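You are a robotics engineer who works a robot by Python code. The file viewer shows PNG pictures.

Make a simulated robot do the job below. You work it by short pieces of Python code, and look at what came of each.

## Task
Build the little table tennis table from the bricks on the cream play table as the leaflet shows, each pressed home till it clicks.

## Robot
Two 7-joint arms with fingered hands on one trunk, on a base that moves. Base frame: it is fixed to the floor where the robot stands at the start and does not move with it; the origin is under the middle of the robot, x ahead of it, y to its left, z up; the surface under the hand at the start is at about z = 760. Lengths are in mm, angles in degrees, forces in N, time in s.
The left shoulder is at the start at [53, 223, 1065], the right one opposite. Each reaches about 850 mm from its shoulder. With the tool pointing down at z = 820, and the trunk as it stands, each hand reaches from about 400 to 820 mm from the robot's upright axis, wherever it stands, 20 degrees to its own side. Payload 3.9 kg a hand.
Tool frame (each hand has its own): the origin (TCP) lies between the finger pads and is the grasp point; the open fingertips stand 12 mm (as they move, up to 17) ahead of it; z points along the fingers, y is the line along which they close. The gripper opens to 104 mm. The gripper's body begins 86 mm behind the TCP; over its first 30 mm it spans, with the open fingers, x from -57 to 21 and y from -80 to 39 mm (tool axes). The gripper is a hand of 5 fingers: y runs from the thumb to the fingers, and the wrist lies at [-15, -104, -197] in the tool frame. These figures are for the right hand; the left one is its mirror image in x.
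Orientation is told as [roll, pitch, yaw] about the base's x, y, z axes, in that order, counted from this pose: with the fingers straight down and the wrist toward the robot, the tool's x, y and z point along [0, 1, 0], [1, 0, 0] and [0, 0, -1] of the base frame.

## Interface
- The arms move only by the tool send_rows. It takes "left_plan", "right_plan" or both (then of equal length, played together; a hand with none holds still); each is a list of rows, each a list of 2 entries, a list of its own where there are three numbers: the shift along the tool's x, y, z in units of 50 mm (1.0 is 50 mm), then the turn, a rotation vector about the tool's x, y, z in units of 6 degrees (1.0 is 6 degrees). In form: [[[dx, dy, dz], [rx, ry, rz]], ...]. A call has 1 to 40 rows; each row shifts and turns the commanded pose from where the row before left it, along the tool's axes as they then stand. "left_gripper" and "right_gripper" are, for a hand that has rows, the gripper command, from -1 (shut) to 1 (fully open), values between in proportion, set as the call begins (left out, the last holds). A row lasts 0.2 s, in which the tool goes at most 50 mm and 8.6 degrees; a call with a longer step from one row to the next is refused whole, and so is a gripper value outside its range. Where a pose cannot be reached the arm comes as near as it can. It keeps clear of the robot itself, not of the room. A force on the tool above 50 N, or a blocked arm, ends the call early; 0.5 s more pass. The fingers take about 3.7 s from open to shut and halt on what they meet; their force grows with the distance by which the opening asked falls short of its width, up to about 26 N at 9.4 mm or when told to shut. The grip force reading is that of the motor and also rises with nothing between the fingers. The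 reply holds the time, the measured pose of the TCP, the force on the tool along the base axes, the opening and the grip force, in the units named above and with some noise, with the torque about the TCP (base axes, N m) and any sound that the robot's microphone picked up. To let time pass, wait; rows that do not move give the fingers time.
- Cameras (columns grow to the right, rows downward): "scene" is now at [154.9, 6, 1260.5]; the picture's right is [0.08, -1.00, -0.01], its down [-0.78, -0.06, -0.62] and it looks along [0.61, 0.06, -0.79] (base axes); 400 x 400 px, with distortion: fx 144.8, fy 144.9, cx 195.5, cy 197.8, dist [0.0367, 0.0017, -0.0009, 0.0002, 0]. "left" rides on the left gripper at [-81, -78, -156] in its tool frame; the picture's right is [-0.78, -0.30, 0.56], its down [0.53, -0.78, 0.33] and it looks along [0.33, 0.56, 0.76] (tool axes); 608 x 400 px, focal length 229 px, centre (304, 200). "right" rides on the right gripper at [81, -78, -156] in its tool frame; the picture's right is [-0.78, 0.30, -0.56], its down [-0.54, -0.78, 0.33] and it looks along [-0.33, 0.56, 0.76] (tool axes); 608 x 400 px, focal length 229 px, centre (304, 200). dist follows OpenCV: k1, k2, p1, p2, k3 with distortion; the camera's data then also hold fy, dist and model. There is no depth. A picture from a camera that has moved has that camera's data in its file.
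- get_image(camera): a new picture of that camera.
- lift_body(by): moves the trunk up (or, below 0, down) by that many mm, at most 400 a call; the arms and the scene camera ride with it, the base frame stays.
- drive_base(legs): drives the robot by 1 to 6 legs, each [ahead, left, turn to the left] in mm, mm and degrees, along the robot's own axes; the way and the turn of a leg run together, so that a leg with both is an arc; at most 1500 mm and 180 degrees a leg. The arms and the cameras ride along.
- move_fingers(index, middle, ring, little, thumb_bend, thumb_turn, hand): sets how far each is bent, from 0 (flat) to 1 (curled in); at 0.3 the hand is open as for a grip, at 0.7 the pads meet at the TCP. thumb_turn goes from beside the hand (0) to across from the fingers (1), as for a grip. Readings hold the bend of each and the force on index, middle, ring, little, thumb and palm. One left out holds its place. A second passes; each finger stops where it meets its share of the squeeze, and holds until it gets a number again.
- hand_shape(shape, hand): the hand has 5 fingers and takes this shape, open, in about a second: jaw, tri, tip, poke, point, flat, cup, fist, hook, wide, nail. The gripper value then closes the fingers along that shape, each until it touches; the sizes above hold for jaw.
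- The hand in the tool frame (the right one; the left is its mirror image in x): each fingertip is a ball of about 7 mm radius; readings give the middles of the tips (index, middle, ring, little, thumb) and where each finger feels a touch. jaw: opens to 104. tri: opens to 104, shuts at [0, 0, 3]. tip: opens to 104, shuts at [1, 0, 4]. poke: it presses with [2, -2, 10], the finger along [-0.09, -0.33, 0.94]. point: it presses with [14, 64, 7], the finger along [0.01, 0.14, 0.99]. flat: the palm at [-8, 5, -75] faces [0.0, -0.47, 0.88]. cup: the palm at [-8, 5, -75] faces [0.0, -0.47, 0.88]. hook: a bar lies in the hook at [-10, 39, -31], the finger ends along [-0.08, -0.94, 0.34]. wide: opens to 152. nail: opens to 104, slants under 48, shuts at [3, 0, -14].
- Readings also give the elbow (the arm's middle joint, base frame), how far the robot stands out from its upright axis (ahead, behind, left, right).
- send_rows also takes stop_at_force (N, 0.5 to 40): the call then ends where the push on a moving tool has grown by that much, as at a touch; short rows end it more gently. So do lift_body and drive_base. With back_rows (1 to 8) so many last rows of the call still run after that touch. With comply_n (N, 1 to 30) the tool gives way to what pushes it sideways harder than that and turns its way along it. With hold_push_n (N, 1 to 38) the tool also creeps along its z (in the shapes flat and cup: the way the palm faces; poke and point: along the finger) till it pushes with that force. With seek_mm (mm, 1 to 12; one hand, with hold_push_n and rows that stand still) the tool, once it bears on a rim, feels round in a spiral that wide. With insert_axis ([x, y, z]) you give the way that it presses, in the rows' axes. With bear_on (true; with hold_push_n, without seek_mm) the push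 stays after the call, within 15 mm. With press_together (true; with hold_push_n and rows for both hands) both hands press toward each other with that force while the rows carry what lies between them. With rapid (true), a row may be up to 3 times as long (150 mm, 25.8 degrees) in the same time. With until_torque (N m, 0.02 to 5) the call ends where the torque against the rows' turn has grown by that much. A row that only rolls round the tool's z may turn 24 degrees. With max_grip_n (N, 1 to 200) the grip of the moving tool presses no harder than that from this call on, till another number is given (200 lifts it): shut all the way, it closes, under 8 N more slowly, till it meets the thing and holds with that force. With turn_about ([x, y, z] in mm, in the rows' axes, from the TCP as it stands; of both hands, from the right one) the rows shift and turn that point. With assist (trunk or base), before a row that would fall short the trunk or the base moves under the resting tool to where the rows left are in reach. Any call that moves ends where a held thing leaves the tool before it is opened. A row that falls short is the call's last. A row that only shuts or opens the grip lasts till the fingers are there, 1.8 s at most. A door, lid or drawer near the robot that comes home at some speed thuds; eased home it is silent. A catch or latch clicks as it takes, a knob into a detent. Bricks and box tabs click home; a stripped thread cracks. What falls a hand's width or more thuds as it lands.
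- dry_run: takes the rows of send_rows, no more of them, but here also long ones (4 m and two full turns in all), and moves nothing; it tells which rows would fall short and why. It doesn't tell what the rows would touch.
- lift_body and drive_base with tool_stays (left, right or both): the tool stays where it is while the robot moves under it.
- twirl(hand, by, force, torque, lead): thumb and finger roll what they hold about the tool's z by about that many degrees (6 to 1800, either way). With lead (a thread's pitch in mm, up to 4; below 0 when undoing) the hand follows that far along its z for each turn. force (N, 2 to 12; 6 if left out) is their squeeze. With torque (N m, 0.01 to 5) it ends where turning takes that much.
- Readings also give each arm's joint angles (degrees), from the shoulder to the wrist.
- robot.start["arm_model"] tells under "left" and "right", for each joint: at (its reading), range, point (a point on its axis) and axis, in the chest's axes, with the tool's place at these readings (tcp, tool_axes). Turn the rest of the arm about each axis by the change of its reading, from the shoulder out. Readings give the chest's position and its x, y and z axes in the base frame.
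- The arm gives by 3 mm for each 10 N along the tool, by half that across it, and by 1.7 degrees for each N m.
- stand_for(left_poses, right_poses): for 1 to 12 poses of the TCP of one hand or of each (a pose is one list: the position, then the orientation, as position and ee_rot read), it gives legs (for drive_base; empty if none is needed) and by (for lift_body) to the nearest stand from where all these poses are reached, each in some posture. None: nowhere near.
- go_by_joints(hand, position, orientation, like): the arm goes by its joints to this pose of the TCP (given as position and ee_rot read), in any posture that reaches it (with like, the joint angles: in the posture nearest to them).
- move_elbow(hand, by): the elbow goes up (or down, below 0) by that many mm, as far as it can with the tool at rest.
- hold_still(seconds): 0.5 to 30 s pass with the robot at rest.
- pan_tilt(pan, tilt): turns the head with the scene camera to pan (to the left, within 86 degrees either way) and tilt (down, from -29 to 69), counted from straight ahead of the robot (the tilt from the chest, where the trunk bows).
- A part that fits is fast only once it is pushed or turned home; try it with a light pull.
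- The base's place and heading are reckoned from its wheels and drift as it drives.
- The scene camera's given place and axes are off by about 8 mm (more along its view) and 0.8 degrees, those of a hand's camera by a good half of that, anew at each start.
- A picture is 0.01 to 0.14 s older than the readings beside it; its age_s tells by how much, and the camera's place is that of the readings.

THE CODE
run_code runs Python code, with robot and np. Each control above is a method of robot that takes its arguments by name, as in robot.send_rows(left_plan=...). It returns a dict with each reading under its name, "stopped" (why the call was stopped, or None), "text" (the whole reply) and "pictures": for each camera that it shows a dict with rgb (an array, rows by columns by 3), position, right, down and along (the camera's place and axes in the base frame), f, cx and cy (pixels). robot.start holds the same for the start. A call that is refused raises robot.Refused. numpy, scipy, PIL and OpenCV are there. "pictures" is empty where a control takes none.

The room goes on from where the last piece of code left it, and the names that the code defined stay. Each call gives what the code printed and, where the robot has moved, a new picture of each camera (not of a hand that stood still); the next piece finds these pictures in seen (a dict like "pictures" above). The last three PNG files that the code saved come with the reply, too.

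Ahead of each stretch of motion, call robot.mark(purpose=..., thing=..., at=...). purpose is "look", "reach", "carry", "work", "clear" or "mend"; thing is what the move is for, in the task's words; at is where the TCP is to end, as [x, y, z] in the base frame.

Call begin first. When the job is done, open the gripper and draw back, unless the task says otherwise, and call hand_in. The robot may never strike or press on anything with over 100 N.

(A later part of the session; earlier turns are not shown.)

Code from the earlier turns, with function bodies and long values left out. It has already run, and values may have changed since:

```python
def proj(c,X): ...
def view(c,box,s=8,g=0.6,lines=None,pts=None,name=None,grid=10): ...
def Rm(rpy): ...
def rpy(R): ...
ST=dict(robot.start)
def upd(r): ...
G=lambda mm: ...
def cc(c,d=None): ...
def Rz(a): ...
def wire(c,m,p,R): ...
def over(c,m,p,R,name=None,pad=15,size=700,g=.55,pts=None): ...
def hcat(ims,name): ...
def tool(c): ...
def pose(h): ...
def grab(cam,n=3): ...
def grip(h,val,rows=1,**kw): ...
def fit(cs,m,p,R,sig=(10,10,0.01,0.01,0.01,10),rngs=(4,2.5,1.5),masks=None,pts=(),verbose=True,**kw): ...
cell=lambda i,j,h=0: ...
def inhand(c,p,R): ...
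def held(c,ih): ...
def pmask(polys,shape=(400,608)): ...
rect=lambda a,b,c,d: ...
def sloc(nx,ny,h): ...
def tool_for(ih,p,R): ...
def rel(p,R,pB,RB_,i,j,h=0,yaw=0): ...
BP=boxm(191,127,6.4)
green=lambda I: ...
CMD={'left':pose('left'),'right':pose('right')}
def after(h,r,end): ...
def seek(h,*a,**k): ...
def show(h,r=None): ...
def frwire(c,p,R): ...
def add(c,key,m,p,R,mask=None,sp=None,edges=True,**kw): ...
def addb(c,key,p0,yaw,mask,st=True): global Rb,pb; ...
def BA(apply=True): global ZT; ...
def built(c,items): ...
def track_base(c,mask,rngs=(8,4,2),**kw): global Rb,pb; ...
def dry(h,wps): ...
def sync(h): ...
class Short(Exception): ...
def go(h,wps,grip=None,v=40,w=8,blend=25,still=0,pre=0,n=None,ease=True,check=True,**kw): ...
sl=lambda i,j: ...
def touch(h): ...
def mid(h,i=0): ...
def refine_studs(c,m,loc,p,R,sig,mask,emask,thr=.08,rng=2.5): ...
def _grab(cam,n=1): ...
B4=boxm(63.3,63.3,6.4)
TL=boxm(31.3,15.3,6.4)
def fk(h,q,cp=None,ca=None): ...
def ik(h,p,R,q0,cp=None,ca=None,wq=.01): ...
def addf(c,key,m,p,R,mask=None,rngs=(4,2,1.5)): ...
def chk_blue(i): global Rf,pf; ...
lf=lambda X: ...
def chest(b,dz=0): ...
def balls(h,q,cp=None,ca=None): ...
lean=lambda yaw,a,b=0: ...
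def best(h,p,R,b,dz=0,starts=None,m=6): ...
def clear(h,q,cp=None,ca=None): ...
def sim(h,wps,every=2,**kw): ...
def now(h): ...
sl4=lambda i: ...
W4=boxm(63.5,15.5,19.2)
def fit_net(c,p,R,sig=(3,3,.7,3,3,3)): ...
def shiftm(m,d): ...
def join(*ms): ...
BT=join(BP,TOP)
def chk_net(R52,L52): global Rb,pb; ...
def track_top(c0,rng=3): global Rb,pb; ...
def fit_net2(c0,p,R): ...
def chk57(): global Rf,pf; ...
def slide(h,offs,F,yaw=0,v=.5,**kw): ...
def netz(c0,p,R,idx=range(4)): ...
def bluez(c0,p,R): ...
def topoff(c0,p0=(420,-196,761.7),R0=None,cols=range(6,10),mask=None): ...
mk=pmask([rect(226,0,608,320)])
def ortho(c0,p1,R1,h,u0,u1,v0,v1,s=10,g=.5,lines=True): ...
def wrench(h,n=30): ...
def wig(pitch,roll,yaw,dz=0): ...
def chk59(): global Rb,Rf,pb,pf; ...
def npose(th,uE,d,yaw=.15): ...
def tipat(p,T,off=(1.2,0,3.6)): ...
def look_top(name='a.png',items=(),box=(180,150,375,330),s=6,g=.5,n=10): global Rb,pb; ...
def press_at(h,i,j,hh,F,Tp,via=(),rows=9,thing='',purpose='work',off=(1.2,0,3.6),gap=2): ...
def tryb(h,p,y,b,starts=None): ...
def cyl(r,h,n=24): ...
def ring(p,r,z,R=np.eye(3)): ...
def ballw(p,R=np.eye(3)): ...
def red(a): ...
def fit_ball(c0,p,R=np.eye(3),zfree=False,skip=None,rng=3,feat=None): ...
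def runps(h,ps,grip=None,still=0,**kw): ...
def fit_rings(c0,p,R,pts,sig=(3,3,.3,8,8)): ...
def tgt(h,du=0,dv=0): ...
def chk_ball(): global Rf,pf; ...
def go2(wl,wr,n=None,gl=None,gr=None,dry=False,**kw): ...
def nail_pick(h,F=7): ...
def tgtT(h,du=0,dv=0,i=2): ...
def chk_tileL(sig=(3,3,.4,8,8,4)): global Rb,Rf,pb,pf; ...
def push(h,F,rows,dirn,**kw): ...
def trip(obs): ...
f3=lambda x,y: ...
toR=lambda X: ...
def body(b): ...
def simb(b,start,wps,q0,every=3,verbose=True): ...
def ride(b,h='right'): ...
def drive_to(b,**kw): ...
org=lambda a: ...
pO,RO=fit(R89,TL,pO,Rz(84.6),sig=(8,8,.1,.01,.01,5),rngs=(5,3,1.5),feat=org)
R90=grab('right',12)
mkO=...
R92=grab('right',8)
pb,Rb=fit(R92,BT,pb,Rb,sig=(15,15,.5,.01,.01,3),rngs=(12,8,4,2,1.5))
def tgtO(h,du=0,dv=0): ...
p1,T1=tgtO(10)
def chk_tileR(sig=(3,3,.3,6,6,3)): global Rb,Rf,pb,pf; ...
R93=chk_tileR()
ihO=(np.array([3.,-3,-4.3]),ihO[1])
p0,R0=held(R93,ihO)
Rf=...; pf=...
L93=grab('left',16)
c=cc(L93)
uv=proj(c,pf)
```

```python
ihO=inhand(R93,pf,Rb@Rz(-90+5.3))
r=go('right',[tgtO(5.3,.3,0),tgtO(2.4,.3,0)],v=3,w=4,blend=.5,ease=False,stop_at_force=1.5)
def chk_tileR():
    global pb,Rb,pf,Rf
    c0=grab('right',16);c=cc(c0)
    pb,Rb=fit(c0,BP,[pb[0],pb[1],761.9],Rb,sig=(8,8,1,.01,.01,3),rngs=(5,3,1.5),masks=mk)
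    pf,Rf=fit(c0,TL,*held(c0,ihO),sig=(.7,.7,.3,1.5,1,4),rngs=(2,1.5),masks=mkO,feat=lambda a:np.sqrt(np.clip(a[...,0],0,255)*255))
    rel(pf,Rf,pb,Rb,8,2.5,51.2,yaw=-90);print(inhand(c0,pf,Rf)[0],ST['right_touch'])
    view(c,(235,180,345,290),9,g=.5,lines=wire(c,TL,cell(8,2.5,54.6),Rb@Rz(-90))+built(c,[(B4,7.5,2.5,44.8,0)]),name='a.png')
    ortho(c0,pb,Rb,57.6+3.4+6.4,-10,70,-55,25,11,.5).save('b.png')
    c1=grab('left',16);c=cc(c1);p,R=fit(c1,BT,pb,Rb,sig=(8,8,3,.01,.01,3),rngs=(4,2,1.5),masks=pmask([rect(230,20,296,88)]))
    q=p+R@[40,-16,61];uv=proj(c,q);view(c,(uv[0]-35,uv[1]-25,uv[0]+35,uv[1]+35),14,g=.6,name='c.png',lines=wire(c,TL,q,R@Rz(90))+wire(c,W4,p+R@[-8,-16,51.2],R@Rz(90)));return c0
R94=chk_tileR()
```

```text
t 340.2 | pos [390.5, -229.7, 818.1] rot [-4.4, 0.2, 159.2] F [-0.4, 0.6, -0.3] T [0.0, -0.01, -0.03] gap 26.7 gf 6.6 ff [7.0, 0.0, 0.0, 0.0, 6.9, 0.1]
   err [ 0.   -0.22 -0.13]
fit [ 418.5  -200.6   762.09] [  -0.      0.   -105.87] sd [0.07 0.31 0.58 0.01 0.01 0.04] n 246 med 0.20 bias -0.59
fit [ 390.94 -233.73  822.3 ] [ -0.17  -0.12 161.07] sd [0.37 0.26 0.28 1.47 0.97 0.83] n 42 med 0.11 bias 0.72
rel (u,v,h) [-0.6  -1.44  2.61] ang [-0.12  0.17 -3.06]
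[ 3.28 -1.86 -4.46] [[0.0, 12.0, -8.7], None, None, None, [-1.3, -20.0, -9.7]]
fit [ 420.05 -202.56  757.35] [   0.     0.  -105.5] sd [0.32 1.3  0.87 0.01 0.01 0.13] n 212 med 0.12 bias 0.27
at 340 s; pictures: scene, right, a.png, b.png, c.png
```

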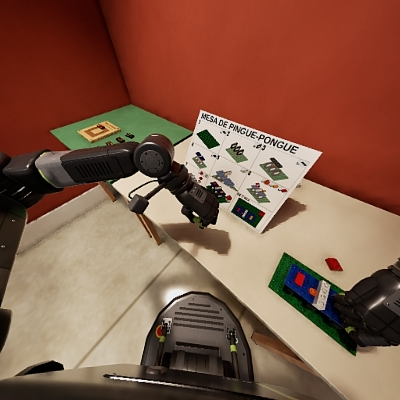

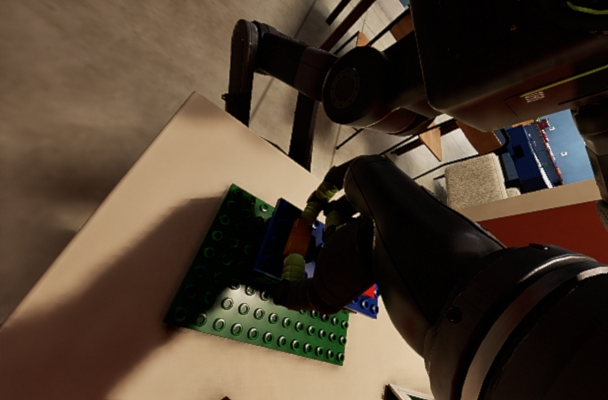

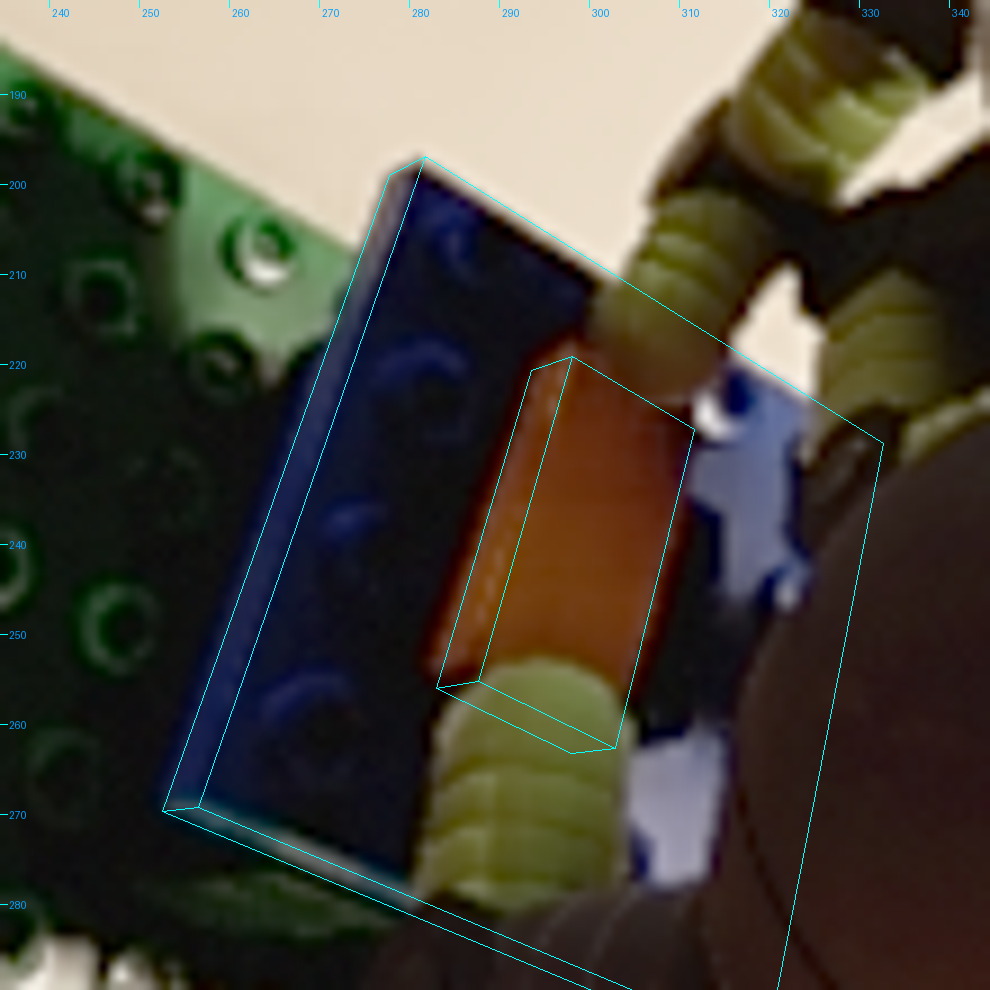

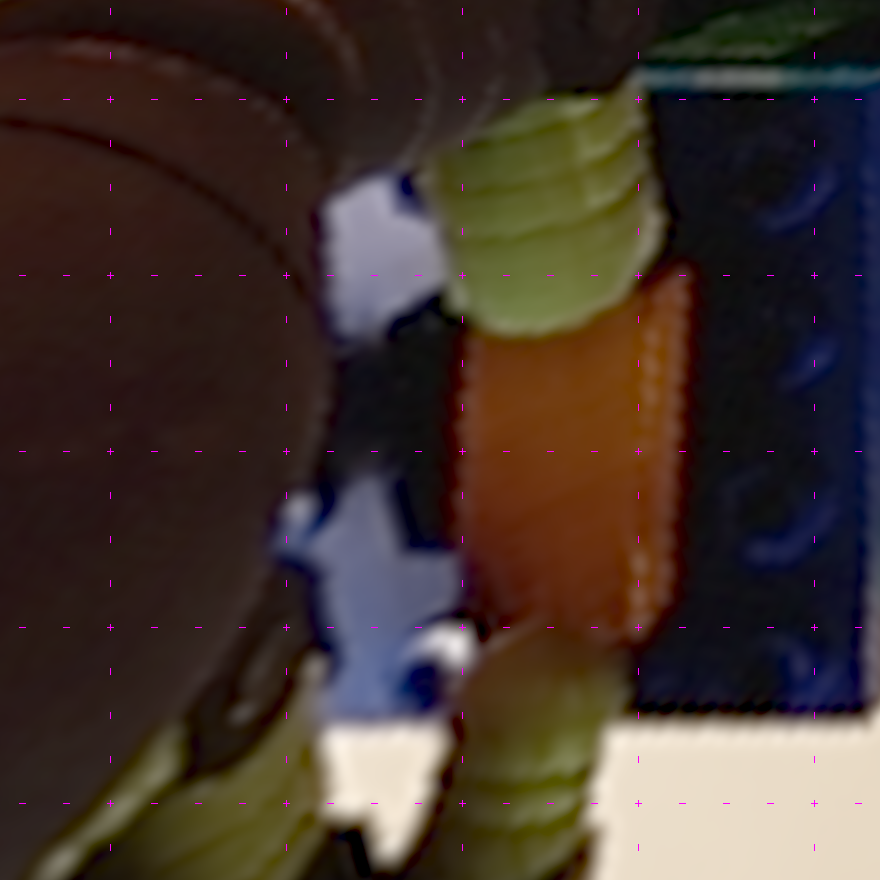

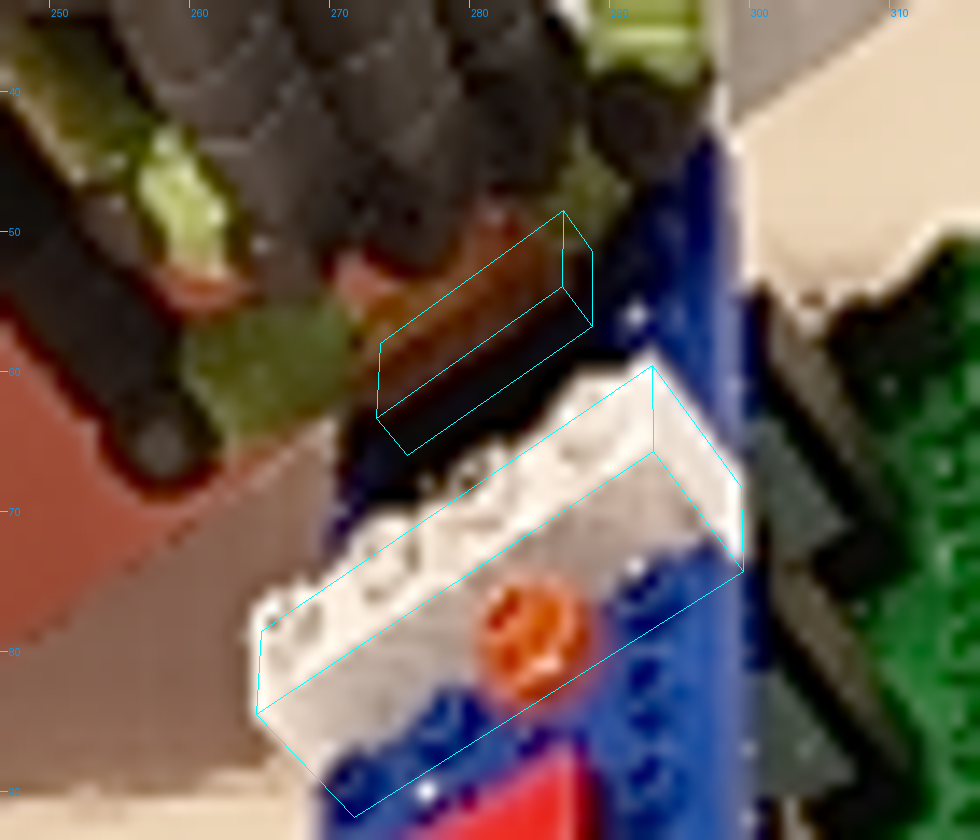

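```python
t,T=pose('right')
Tp=Rm([2,0,162]);PK=np.array([3.6,.8,3.6])
p2=tipat(cell(8,2.5,51.2+9.8+7+17),Tp,PK)
robot.mark(purpose='clear',thing='orange 1x2 tile',at=[float(x) for x in p2])
r=grip('right',G(37))
go('right',[(t+[0,0,14],T),(p2,Tp)],blend=6)
R95=grab('right',16);c=cc(R95)
pb,Rb=fit(R95,BP,[pb[0],pb[1],761.9],Rb,sig=(8,8,1,.01,.01,3),rngs=(5,3,1.5),masks=mk)
view(c,(225,190,335,300),9,g=.5,lines=wire(c,TL,cell(8,2.5,54.6),Rb@Rz(-90))+built(c,[(B4,7.5,2.5,44.8,0)]),name='a.png')
ortho(R95,pb,Rb,57.6+3.4+6.4,-10,70,-55,25,11,.5).save('b.png')
L95=grab('left',16);c=cc(L95);p,R=fit(L95,BT,[pb[0],pb[1],759.5],Rb,sig=(8,8,1,.01,.01,3),rngs=(4,2,1.5),masks=pmask([rect(230,20,296,88)]))
q=p+R@[40,-16,61];uv=proj(c,q);view(c,(uv[0]-35,uv[1]-25,uv[0]+35,uv[1]+60),12,g=.6,name='c.png',lines=wire(c,TL,q,R@Rz(90))+wire(c,TL,p+R@[-56,-16,57.6],R@Rz(90))+wire(c,W4,p+R@[-8,-16,51.2],R@Rz(90)))
```

```text
t 341.5 | pos [390.6, -229.8, 818.2] rot [-4.4, 0.5, 159.2] F [-1.0, 0.5, -0.2] T [0.0, -0.03, -0.03] gap 37.1 gf 0.0 ff [0.1, 0.0, 0.0, 0.0, 0.1, 0.1]
   tips [[1.7, 25.9, -12.9], [-8.0, -4.0, -48.0], [0.7, -26.7, -14.0]]
t 343.5 | pos [393.2, -231.4, 857.3] rot [2.2, 0.2, 161.9] F [0.4, -0.4, 0.7] T [-0.02, -0.02, 0.03] gap 37.1 gf 0.0 ff [0.0, 0.0, 0.0, 0.0, 0.1, 0.0]
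   err [-0.88  0.01  0.34]
fit [ 418.8  -199.01  761.72] [  -0.      0.   -105.74] sd [0.1  0.29 0.69 0.01 0.01 0.05] n 222 med 0.17 bias -0.09
fit [ 419.72 -201.4   758.29] [   0.     -0.   -105.55] sd [0.27 1.01 0.68 0.01 0.01 0.12] n 212 med 0.11 bias 0.19
at 343 s; pictures: scene, right, a.png, b.png, c.png
```

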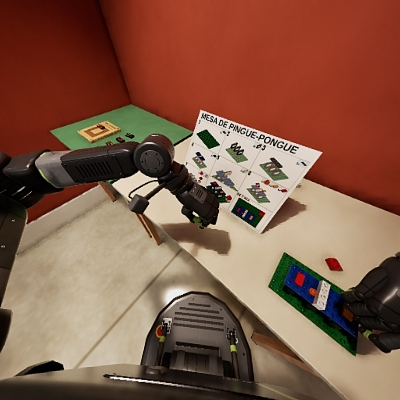

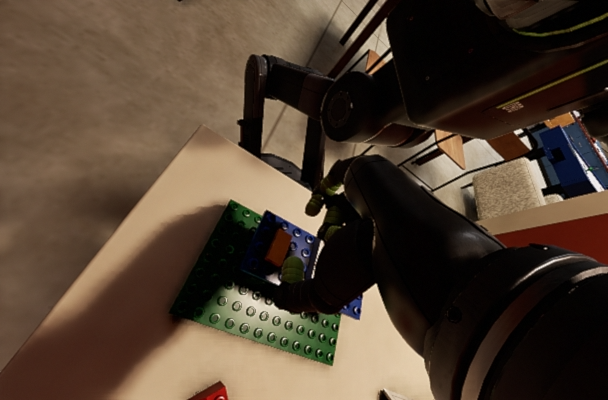

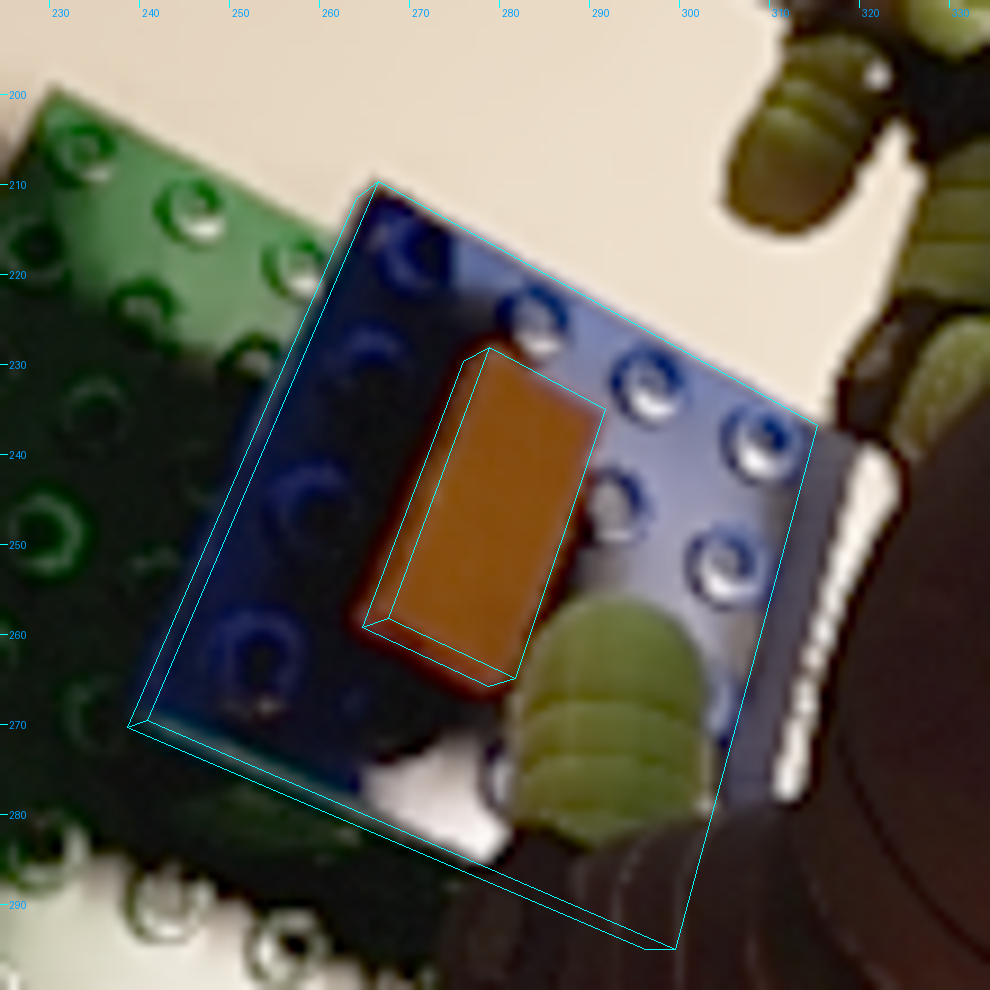

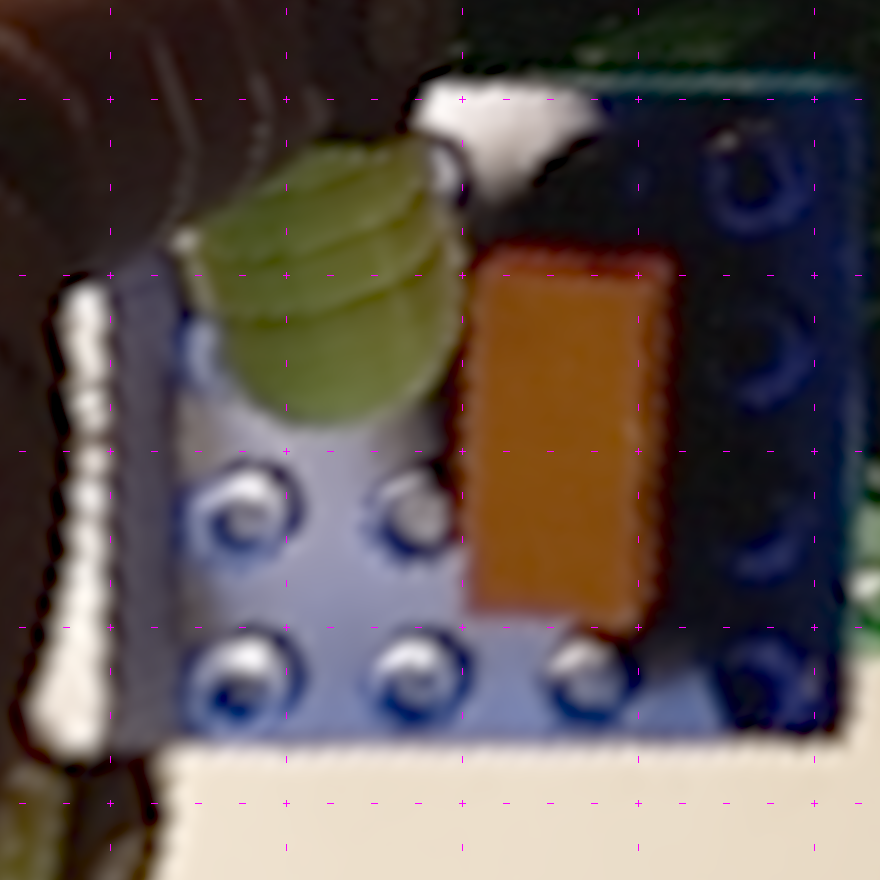

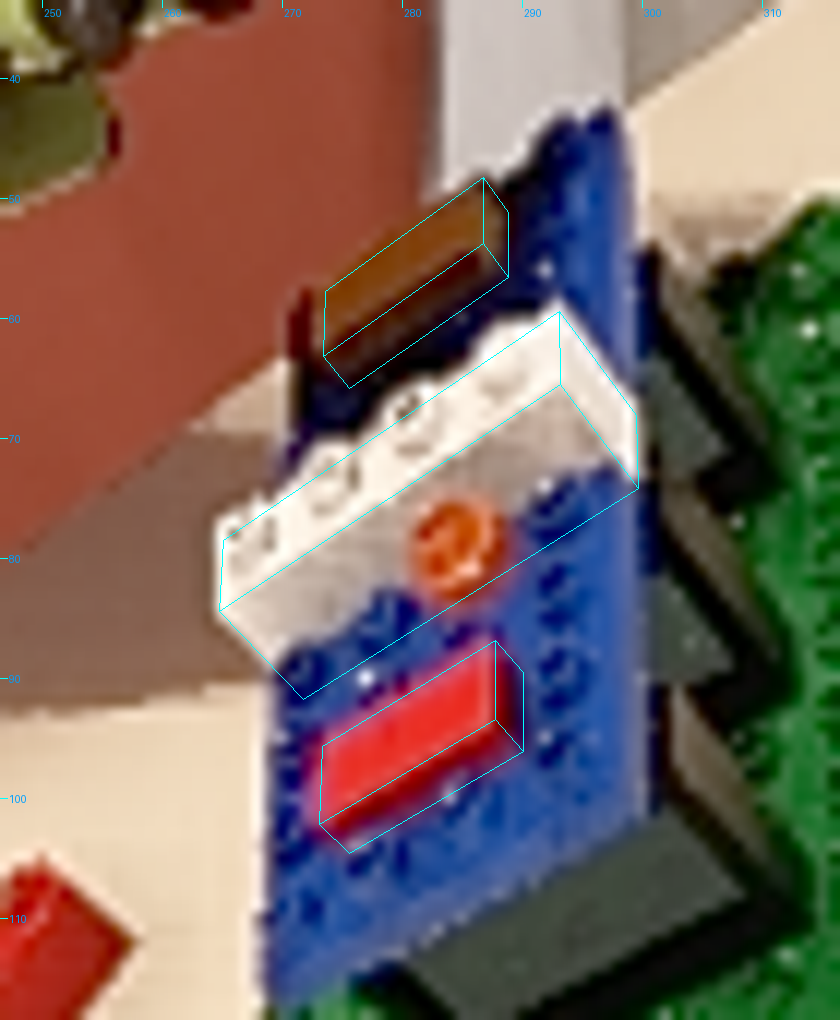

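```python
p3=tipat(cell(8,2.5,51.2+9.8+7),Tp,PK)
robot.mark(purpose='work',thing='orange 1x2 tile',at=[float(x) for x in p3-[0,0,3.4]])
r=upd(robot.hand_shape(shape='poke',hand='right'));show('right',r)
go('right',[(p3+[0,0,1.5],Tp)],v=8)
tiprel=lambda h:Rb.T@(pose('right')[0]+pose('right')[1]@(np.array(ST['right_fingertips'][0])+[2.2,.2,0])-cell(8,2.5,h+7))
d=tiprel(61);print('tip rel',d,ST['right_fingertips'][0])
if np.abs(d[:2]).max()<3: r=push('right',18,7,(0,0,-1))
R96=grab('right',16);c=cc(R96)
pb,Rb=fit(R96,BP,[pb[0],pb[1],761.9],Rb,sig=(8,8,1,.01,.01,3),rngs=(5,3,1.5),masks=mk);print(tiprel(61))
view(c,(235,180,345,290),9,g=.5,lines=wire(c,TL,cell(8,2.5,51.2),Rb@Rz(-90))+built(c,[(B4,7.5,2.5,44.8,0)]),name='a.png')
```

```text
t 345.1 | pos [392.8, -233.0, 855.9] rot [2.2, 0.1, 161.9] F [-0.3, -0.8, 0.6] T [0.0, 0.01, 0.0] gap 0.0 gf 0.1 ff [0.0, 0.1, 0.0, 0.0, 0.0, 0.1]
t 346.1 | pos [395.2, -229.2, 841.0] rot [2.2, 0.1, 161.9] F [-0.9, 0.2, -0.4] T [0.0, 0.0, 0.01] gap 0.0 gf 0.1 ff [0.0, 0.1, 0.0, 0.0, 0.0, 0.0]
   err [ 0.74  0.67 -0.1 ]
tip rel [0.42 2.68 2.27] [2.6, -1.6, 2.8]
t 348.0 | pos [392.8, -229.6, 838.0] rot [2.5, 0.1, 161.9] F [-1.3, -1.0, 18.6] T [-0.15, 0.07, 0.03] gap 0.0 gf 0.0 ff [19.0, 0.1, 0.0, 0.0, 0.0, 0.1]
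fit [ 418.37 -199.6   761.82] [  -0.      0.   -105.69] sd [0.1  0.27 0.63 0.01 0.01 0.05] n 235 med 0.17 bias 0.04
[0.96 1.58 0.21]
at 348 s; pictures: scene, right, a.png
```

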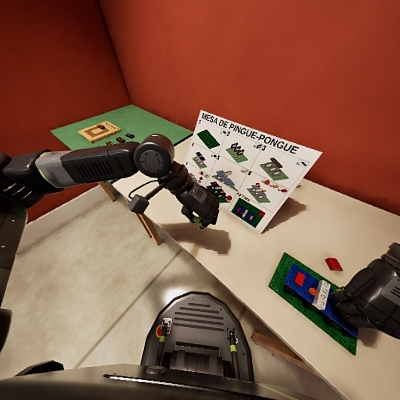

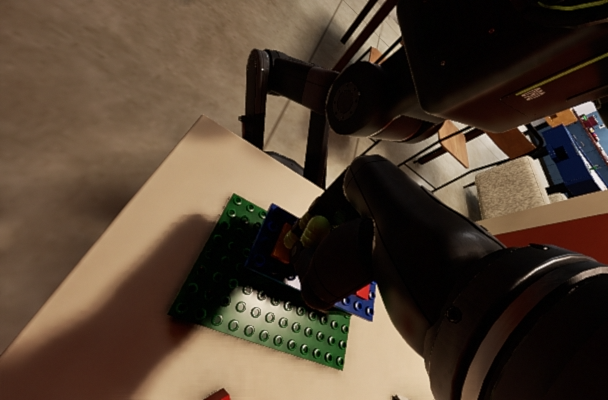

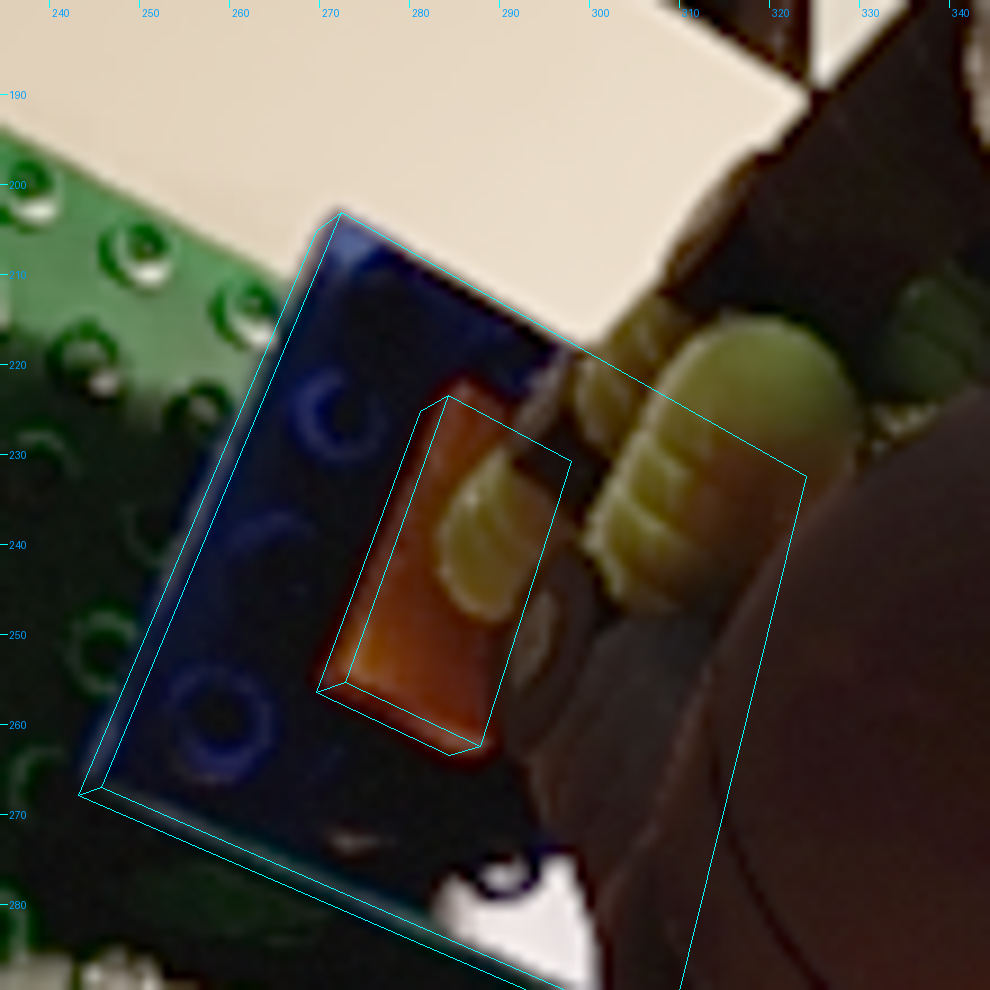

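```python
R96=grab('right',24)
fr=lambda a:np.sqrt(np.clip(a[...,0],0,255)*255)
ortho(R96,pb,Rb,57.6+3.4+6.4,10,70,-55,25,13,.5).save('b.png')
p,R=fit(R95,BP,[418.8,-199,761.8],Rb,sig=(8,8,1,.01,.01,3),rngs=(5,3,1.5),masks=mk)
pf,Rf=fit(R95,TL,p+R@[40,-16,61],R@Rz(-92),sig=(3,3,.05,.01,.01,5),rngs=(2,1.5),feat=lambda a:np.asarray(a[...,0]-a[...,2],float)*2);rel(pf,Rf,p,R,8,2.5,51.2,yaw=-90)
pf,Rf=fit(R96,TL,cell(8,2.5,54.6),Rb@Rz(-92),sig=(3,3,.05,.01,.01,5),rngs=(2,1.5),feat=fr,masks=pmask([[(290,222),(310,222),(310,258),(286,258),(282,240)]]));rel(pf,Rf,pb,Rb,8,2.5,51.2,yaw=-90)
print(ST['right_touch'],ST['right_fingertips'][0])
```

```text
fit [ 418.8  -198.98  761.67] [  -0.      0.   -105.74] sd [0.1  0.29 0.69 0.01 0.01 0.05] n 222 med 0.17 bias -0.07
fit [ 392.93 -233.05  822.67] [ -0.    -0.   160.92] sd [0.13 0.11 0.05 0.01 0.01 0.73] n 55 med 0.20 bias -0.07
rel (u,v,h) [-0.2   0.34  3.4 ] ang [ 0.   -0.   -3.33]
fit [ 392.5  -234.3   822.82] [ -0.    -0.   161.61] sd [0.18 0.25 0.05 0.01 0.01 0.7 ] n 34 med 0.08 bias 0.12
rel (u,v,h) [0.4  0.48 3.4 ] ang [ 0.    0.   -2.71]
[[5.6, 0.9, 10.0], None, None, None, None] [2.8, -2.5, 1.8]
at 348 s; pictures: b.png
```

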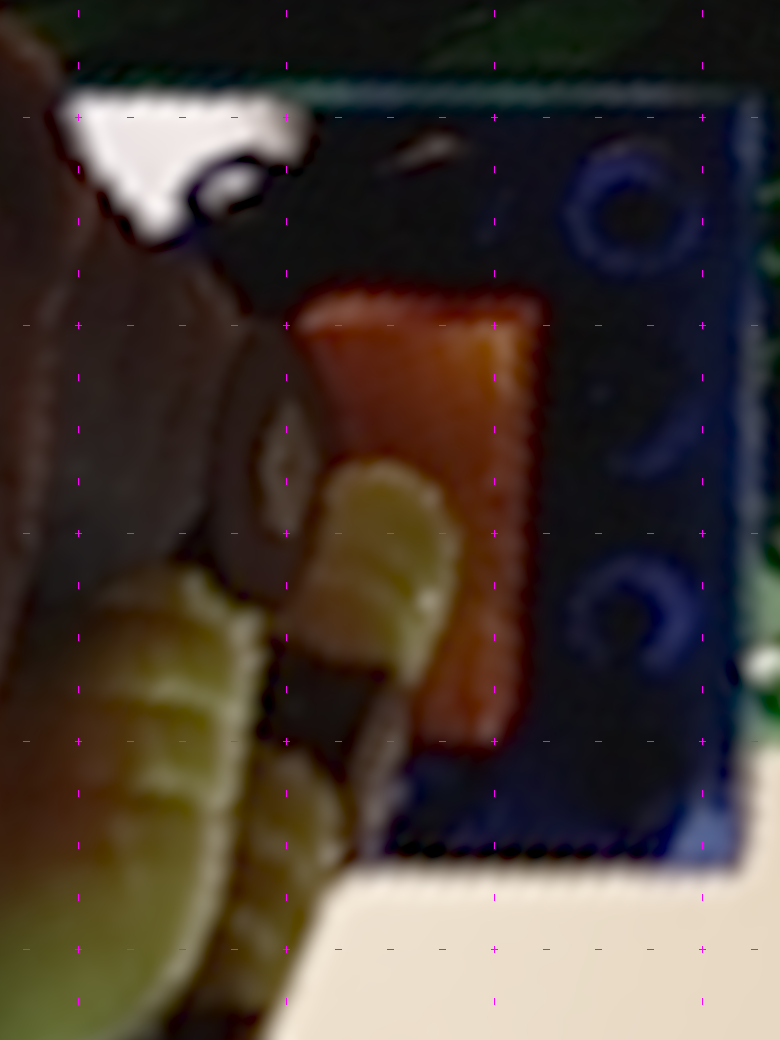

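```python
sync('right');tc,Tc=CMD['right'];x=np.array([3,0,10.]);piv=tc+Tc@x
T2=Rm([6.5,0,169])
r=go('right',[(piv-T2@x,T2)],w=2,ease=False,still=3,hold_push_n=27,insert_axis=(Tc.T@[0,0,-1]).tolist());CMD['right']=pose('right')
def chk97():
    global pb,Rb,pf,Rf
    c0=grab('right',20)
    pb,Rb=fit(c0,BP,[pb[0],pb[1],761.9],Rb,sig=(8,8,1,.01,.01,3),rngs=(5,3,1.5),masks=mk);print(tiprel(61),ST['right_touch'],ST['right_fingertips'][0])
    pf,Rf=fit(c0,TL,cell(8,2.5,54.6),Rb@Rz(-91),sig=(3,3,.05,.01,.01,5),rngs=(2,1.5),feat=fr,masks=pmask([[(290,222),(310,222),(310,258),(286,258),(282,240)]]));rel(pf,Rf,pb,Rb,8,2.5,51.2,yaw=-90)
    ortho(c0,pb,Rb,57.6+6.4,10,70,-55,25,13,.5).save('b.png');return c0
R97=chk97()
```

```text
t 350.2 | pos [394.1, -228.2, 838.2] rot [6.2, 0.1, 169.2] F [2.3, -1.7, 29.2] T [-0.2, 0.11, 0.02] gap 0.0 gf 0.1 ff [29.0, 0.0, 0.0, 0.1, 0.1, 0.0]
   err [-0.38  1.63 10.12]
fit [ 419.2  -199.21  763.  ] [   0.      0.   -105.73] sd [0.14 0.24 0.62 0.01 0.01 0.05] n 241 med 0.19 bias 0.16
[-1.34  0.75 -1.07] [[4.5, 1.8, 9.2], None, None, None, None] [1.6, -0.9, 2.3]
fit [ 393.77 -233.99  824.  ] [ -0.    0.  162.5] sd [0.18 0.22 0.05 0.01 0.01 0.72] n 32 med 0.11 bias 0.22
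rel (u,v,h) [0.38 0.95 3.4 ] ang [ 0.   -0.   -1.77]
at 350 s; pictures: scene, right, b.png
```

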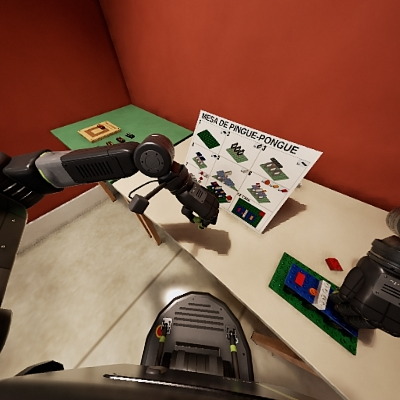

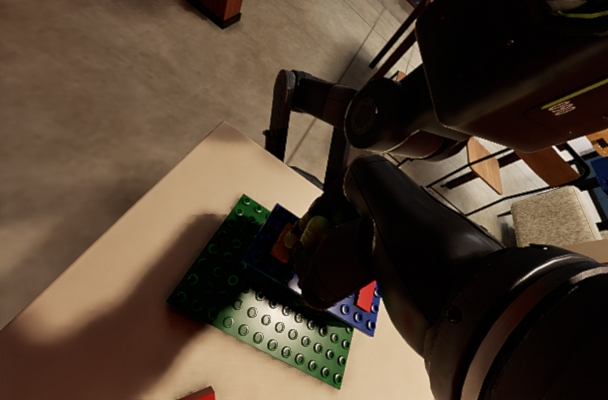

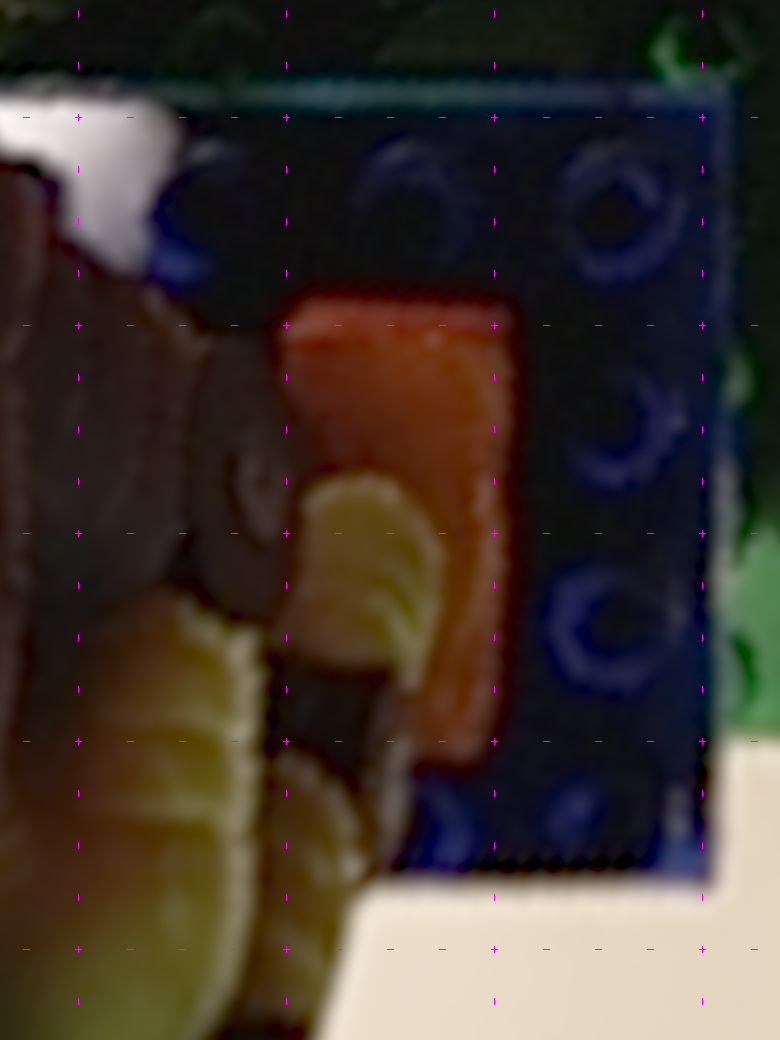

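```python
r=seek('right',22,2,5)
R98=chk97()
```

```text
t 354.4 | pos [392.4, -230.2, 833.9] rot [7.6, -1.3, 168.7] F [2.7, -0.7, 6.4] T [0.0, 0.02, -0.03] gap 0.0 gf 0.0 ff [6.0, 0.0, 0.0, 0.0, 0.0, 0.0]
   >> the right tool went since the first touch: [-1.5, -0.4, -3.2] | heard: click | stopped in row 5 (right hand): it sank and bears again, or is held from two sides; the commanded pose is now the measured one
   tips [[2.1, 1.0, 3.2], [-8.7, -2.4, -47.5], [6.9, -3.1, -40.6]]
fit [ 415.83 -200.46  762.14] [  -0.      0.   -104.95] sd [0.16 0.25 0.64 0.01 0.01 0.06] n 213 med 0.48 bias -0.16
[-0.47  0.07 -5.21] [[0.9, 3.9, 10.8], None, None, None, None] [2.1, 1.0, 3.2]
fit [ 388.36 -234.87  823.13] [ -0.    -0.   164.48] sd [0.17 0.21 0.05 0.01 0.01 0.73] n 32 med 0.13 bias -0.05
rel (u,v,h) [ 0.32 -1.67  3.4 ] ang [-0.    0.   -0.58]
at 354 s; pictures: scene, right, b.png
```

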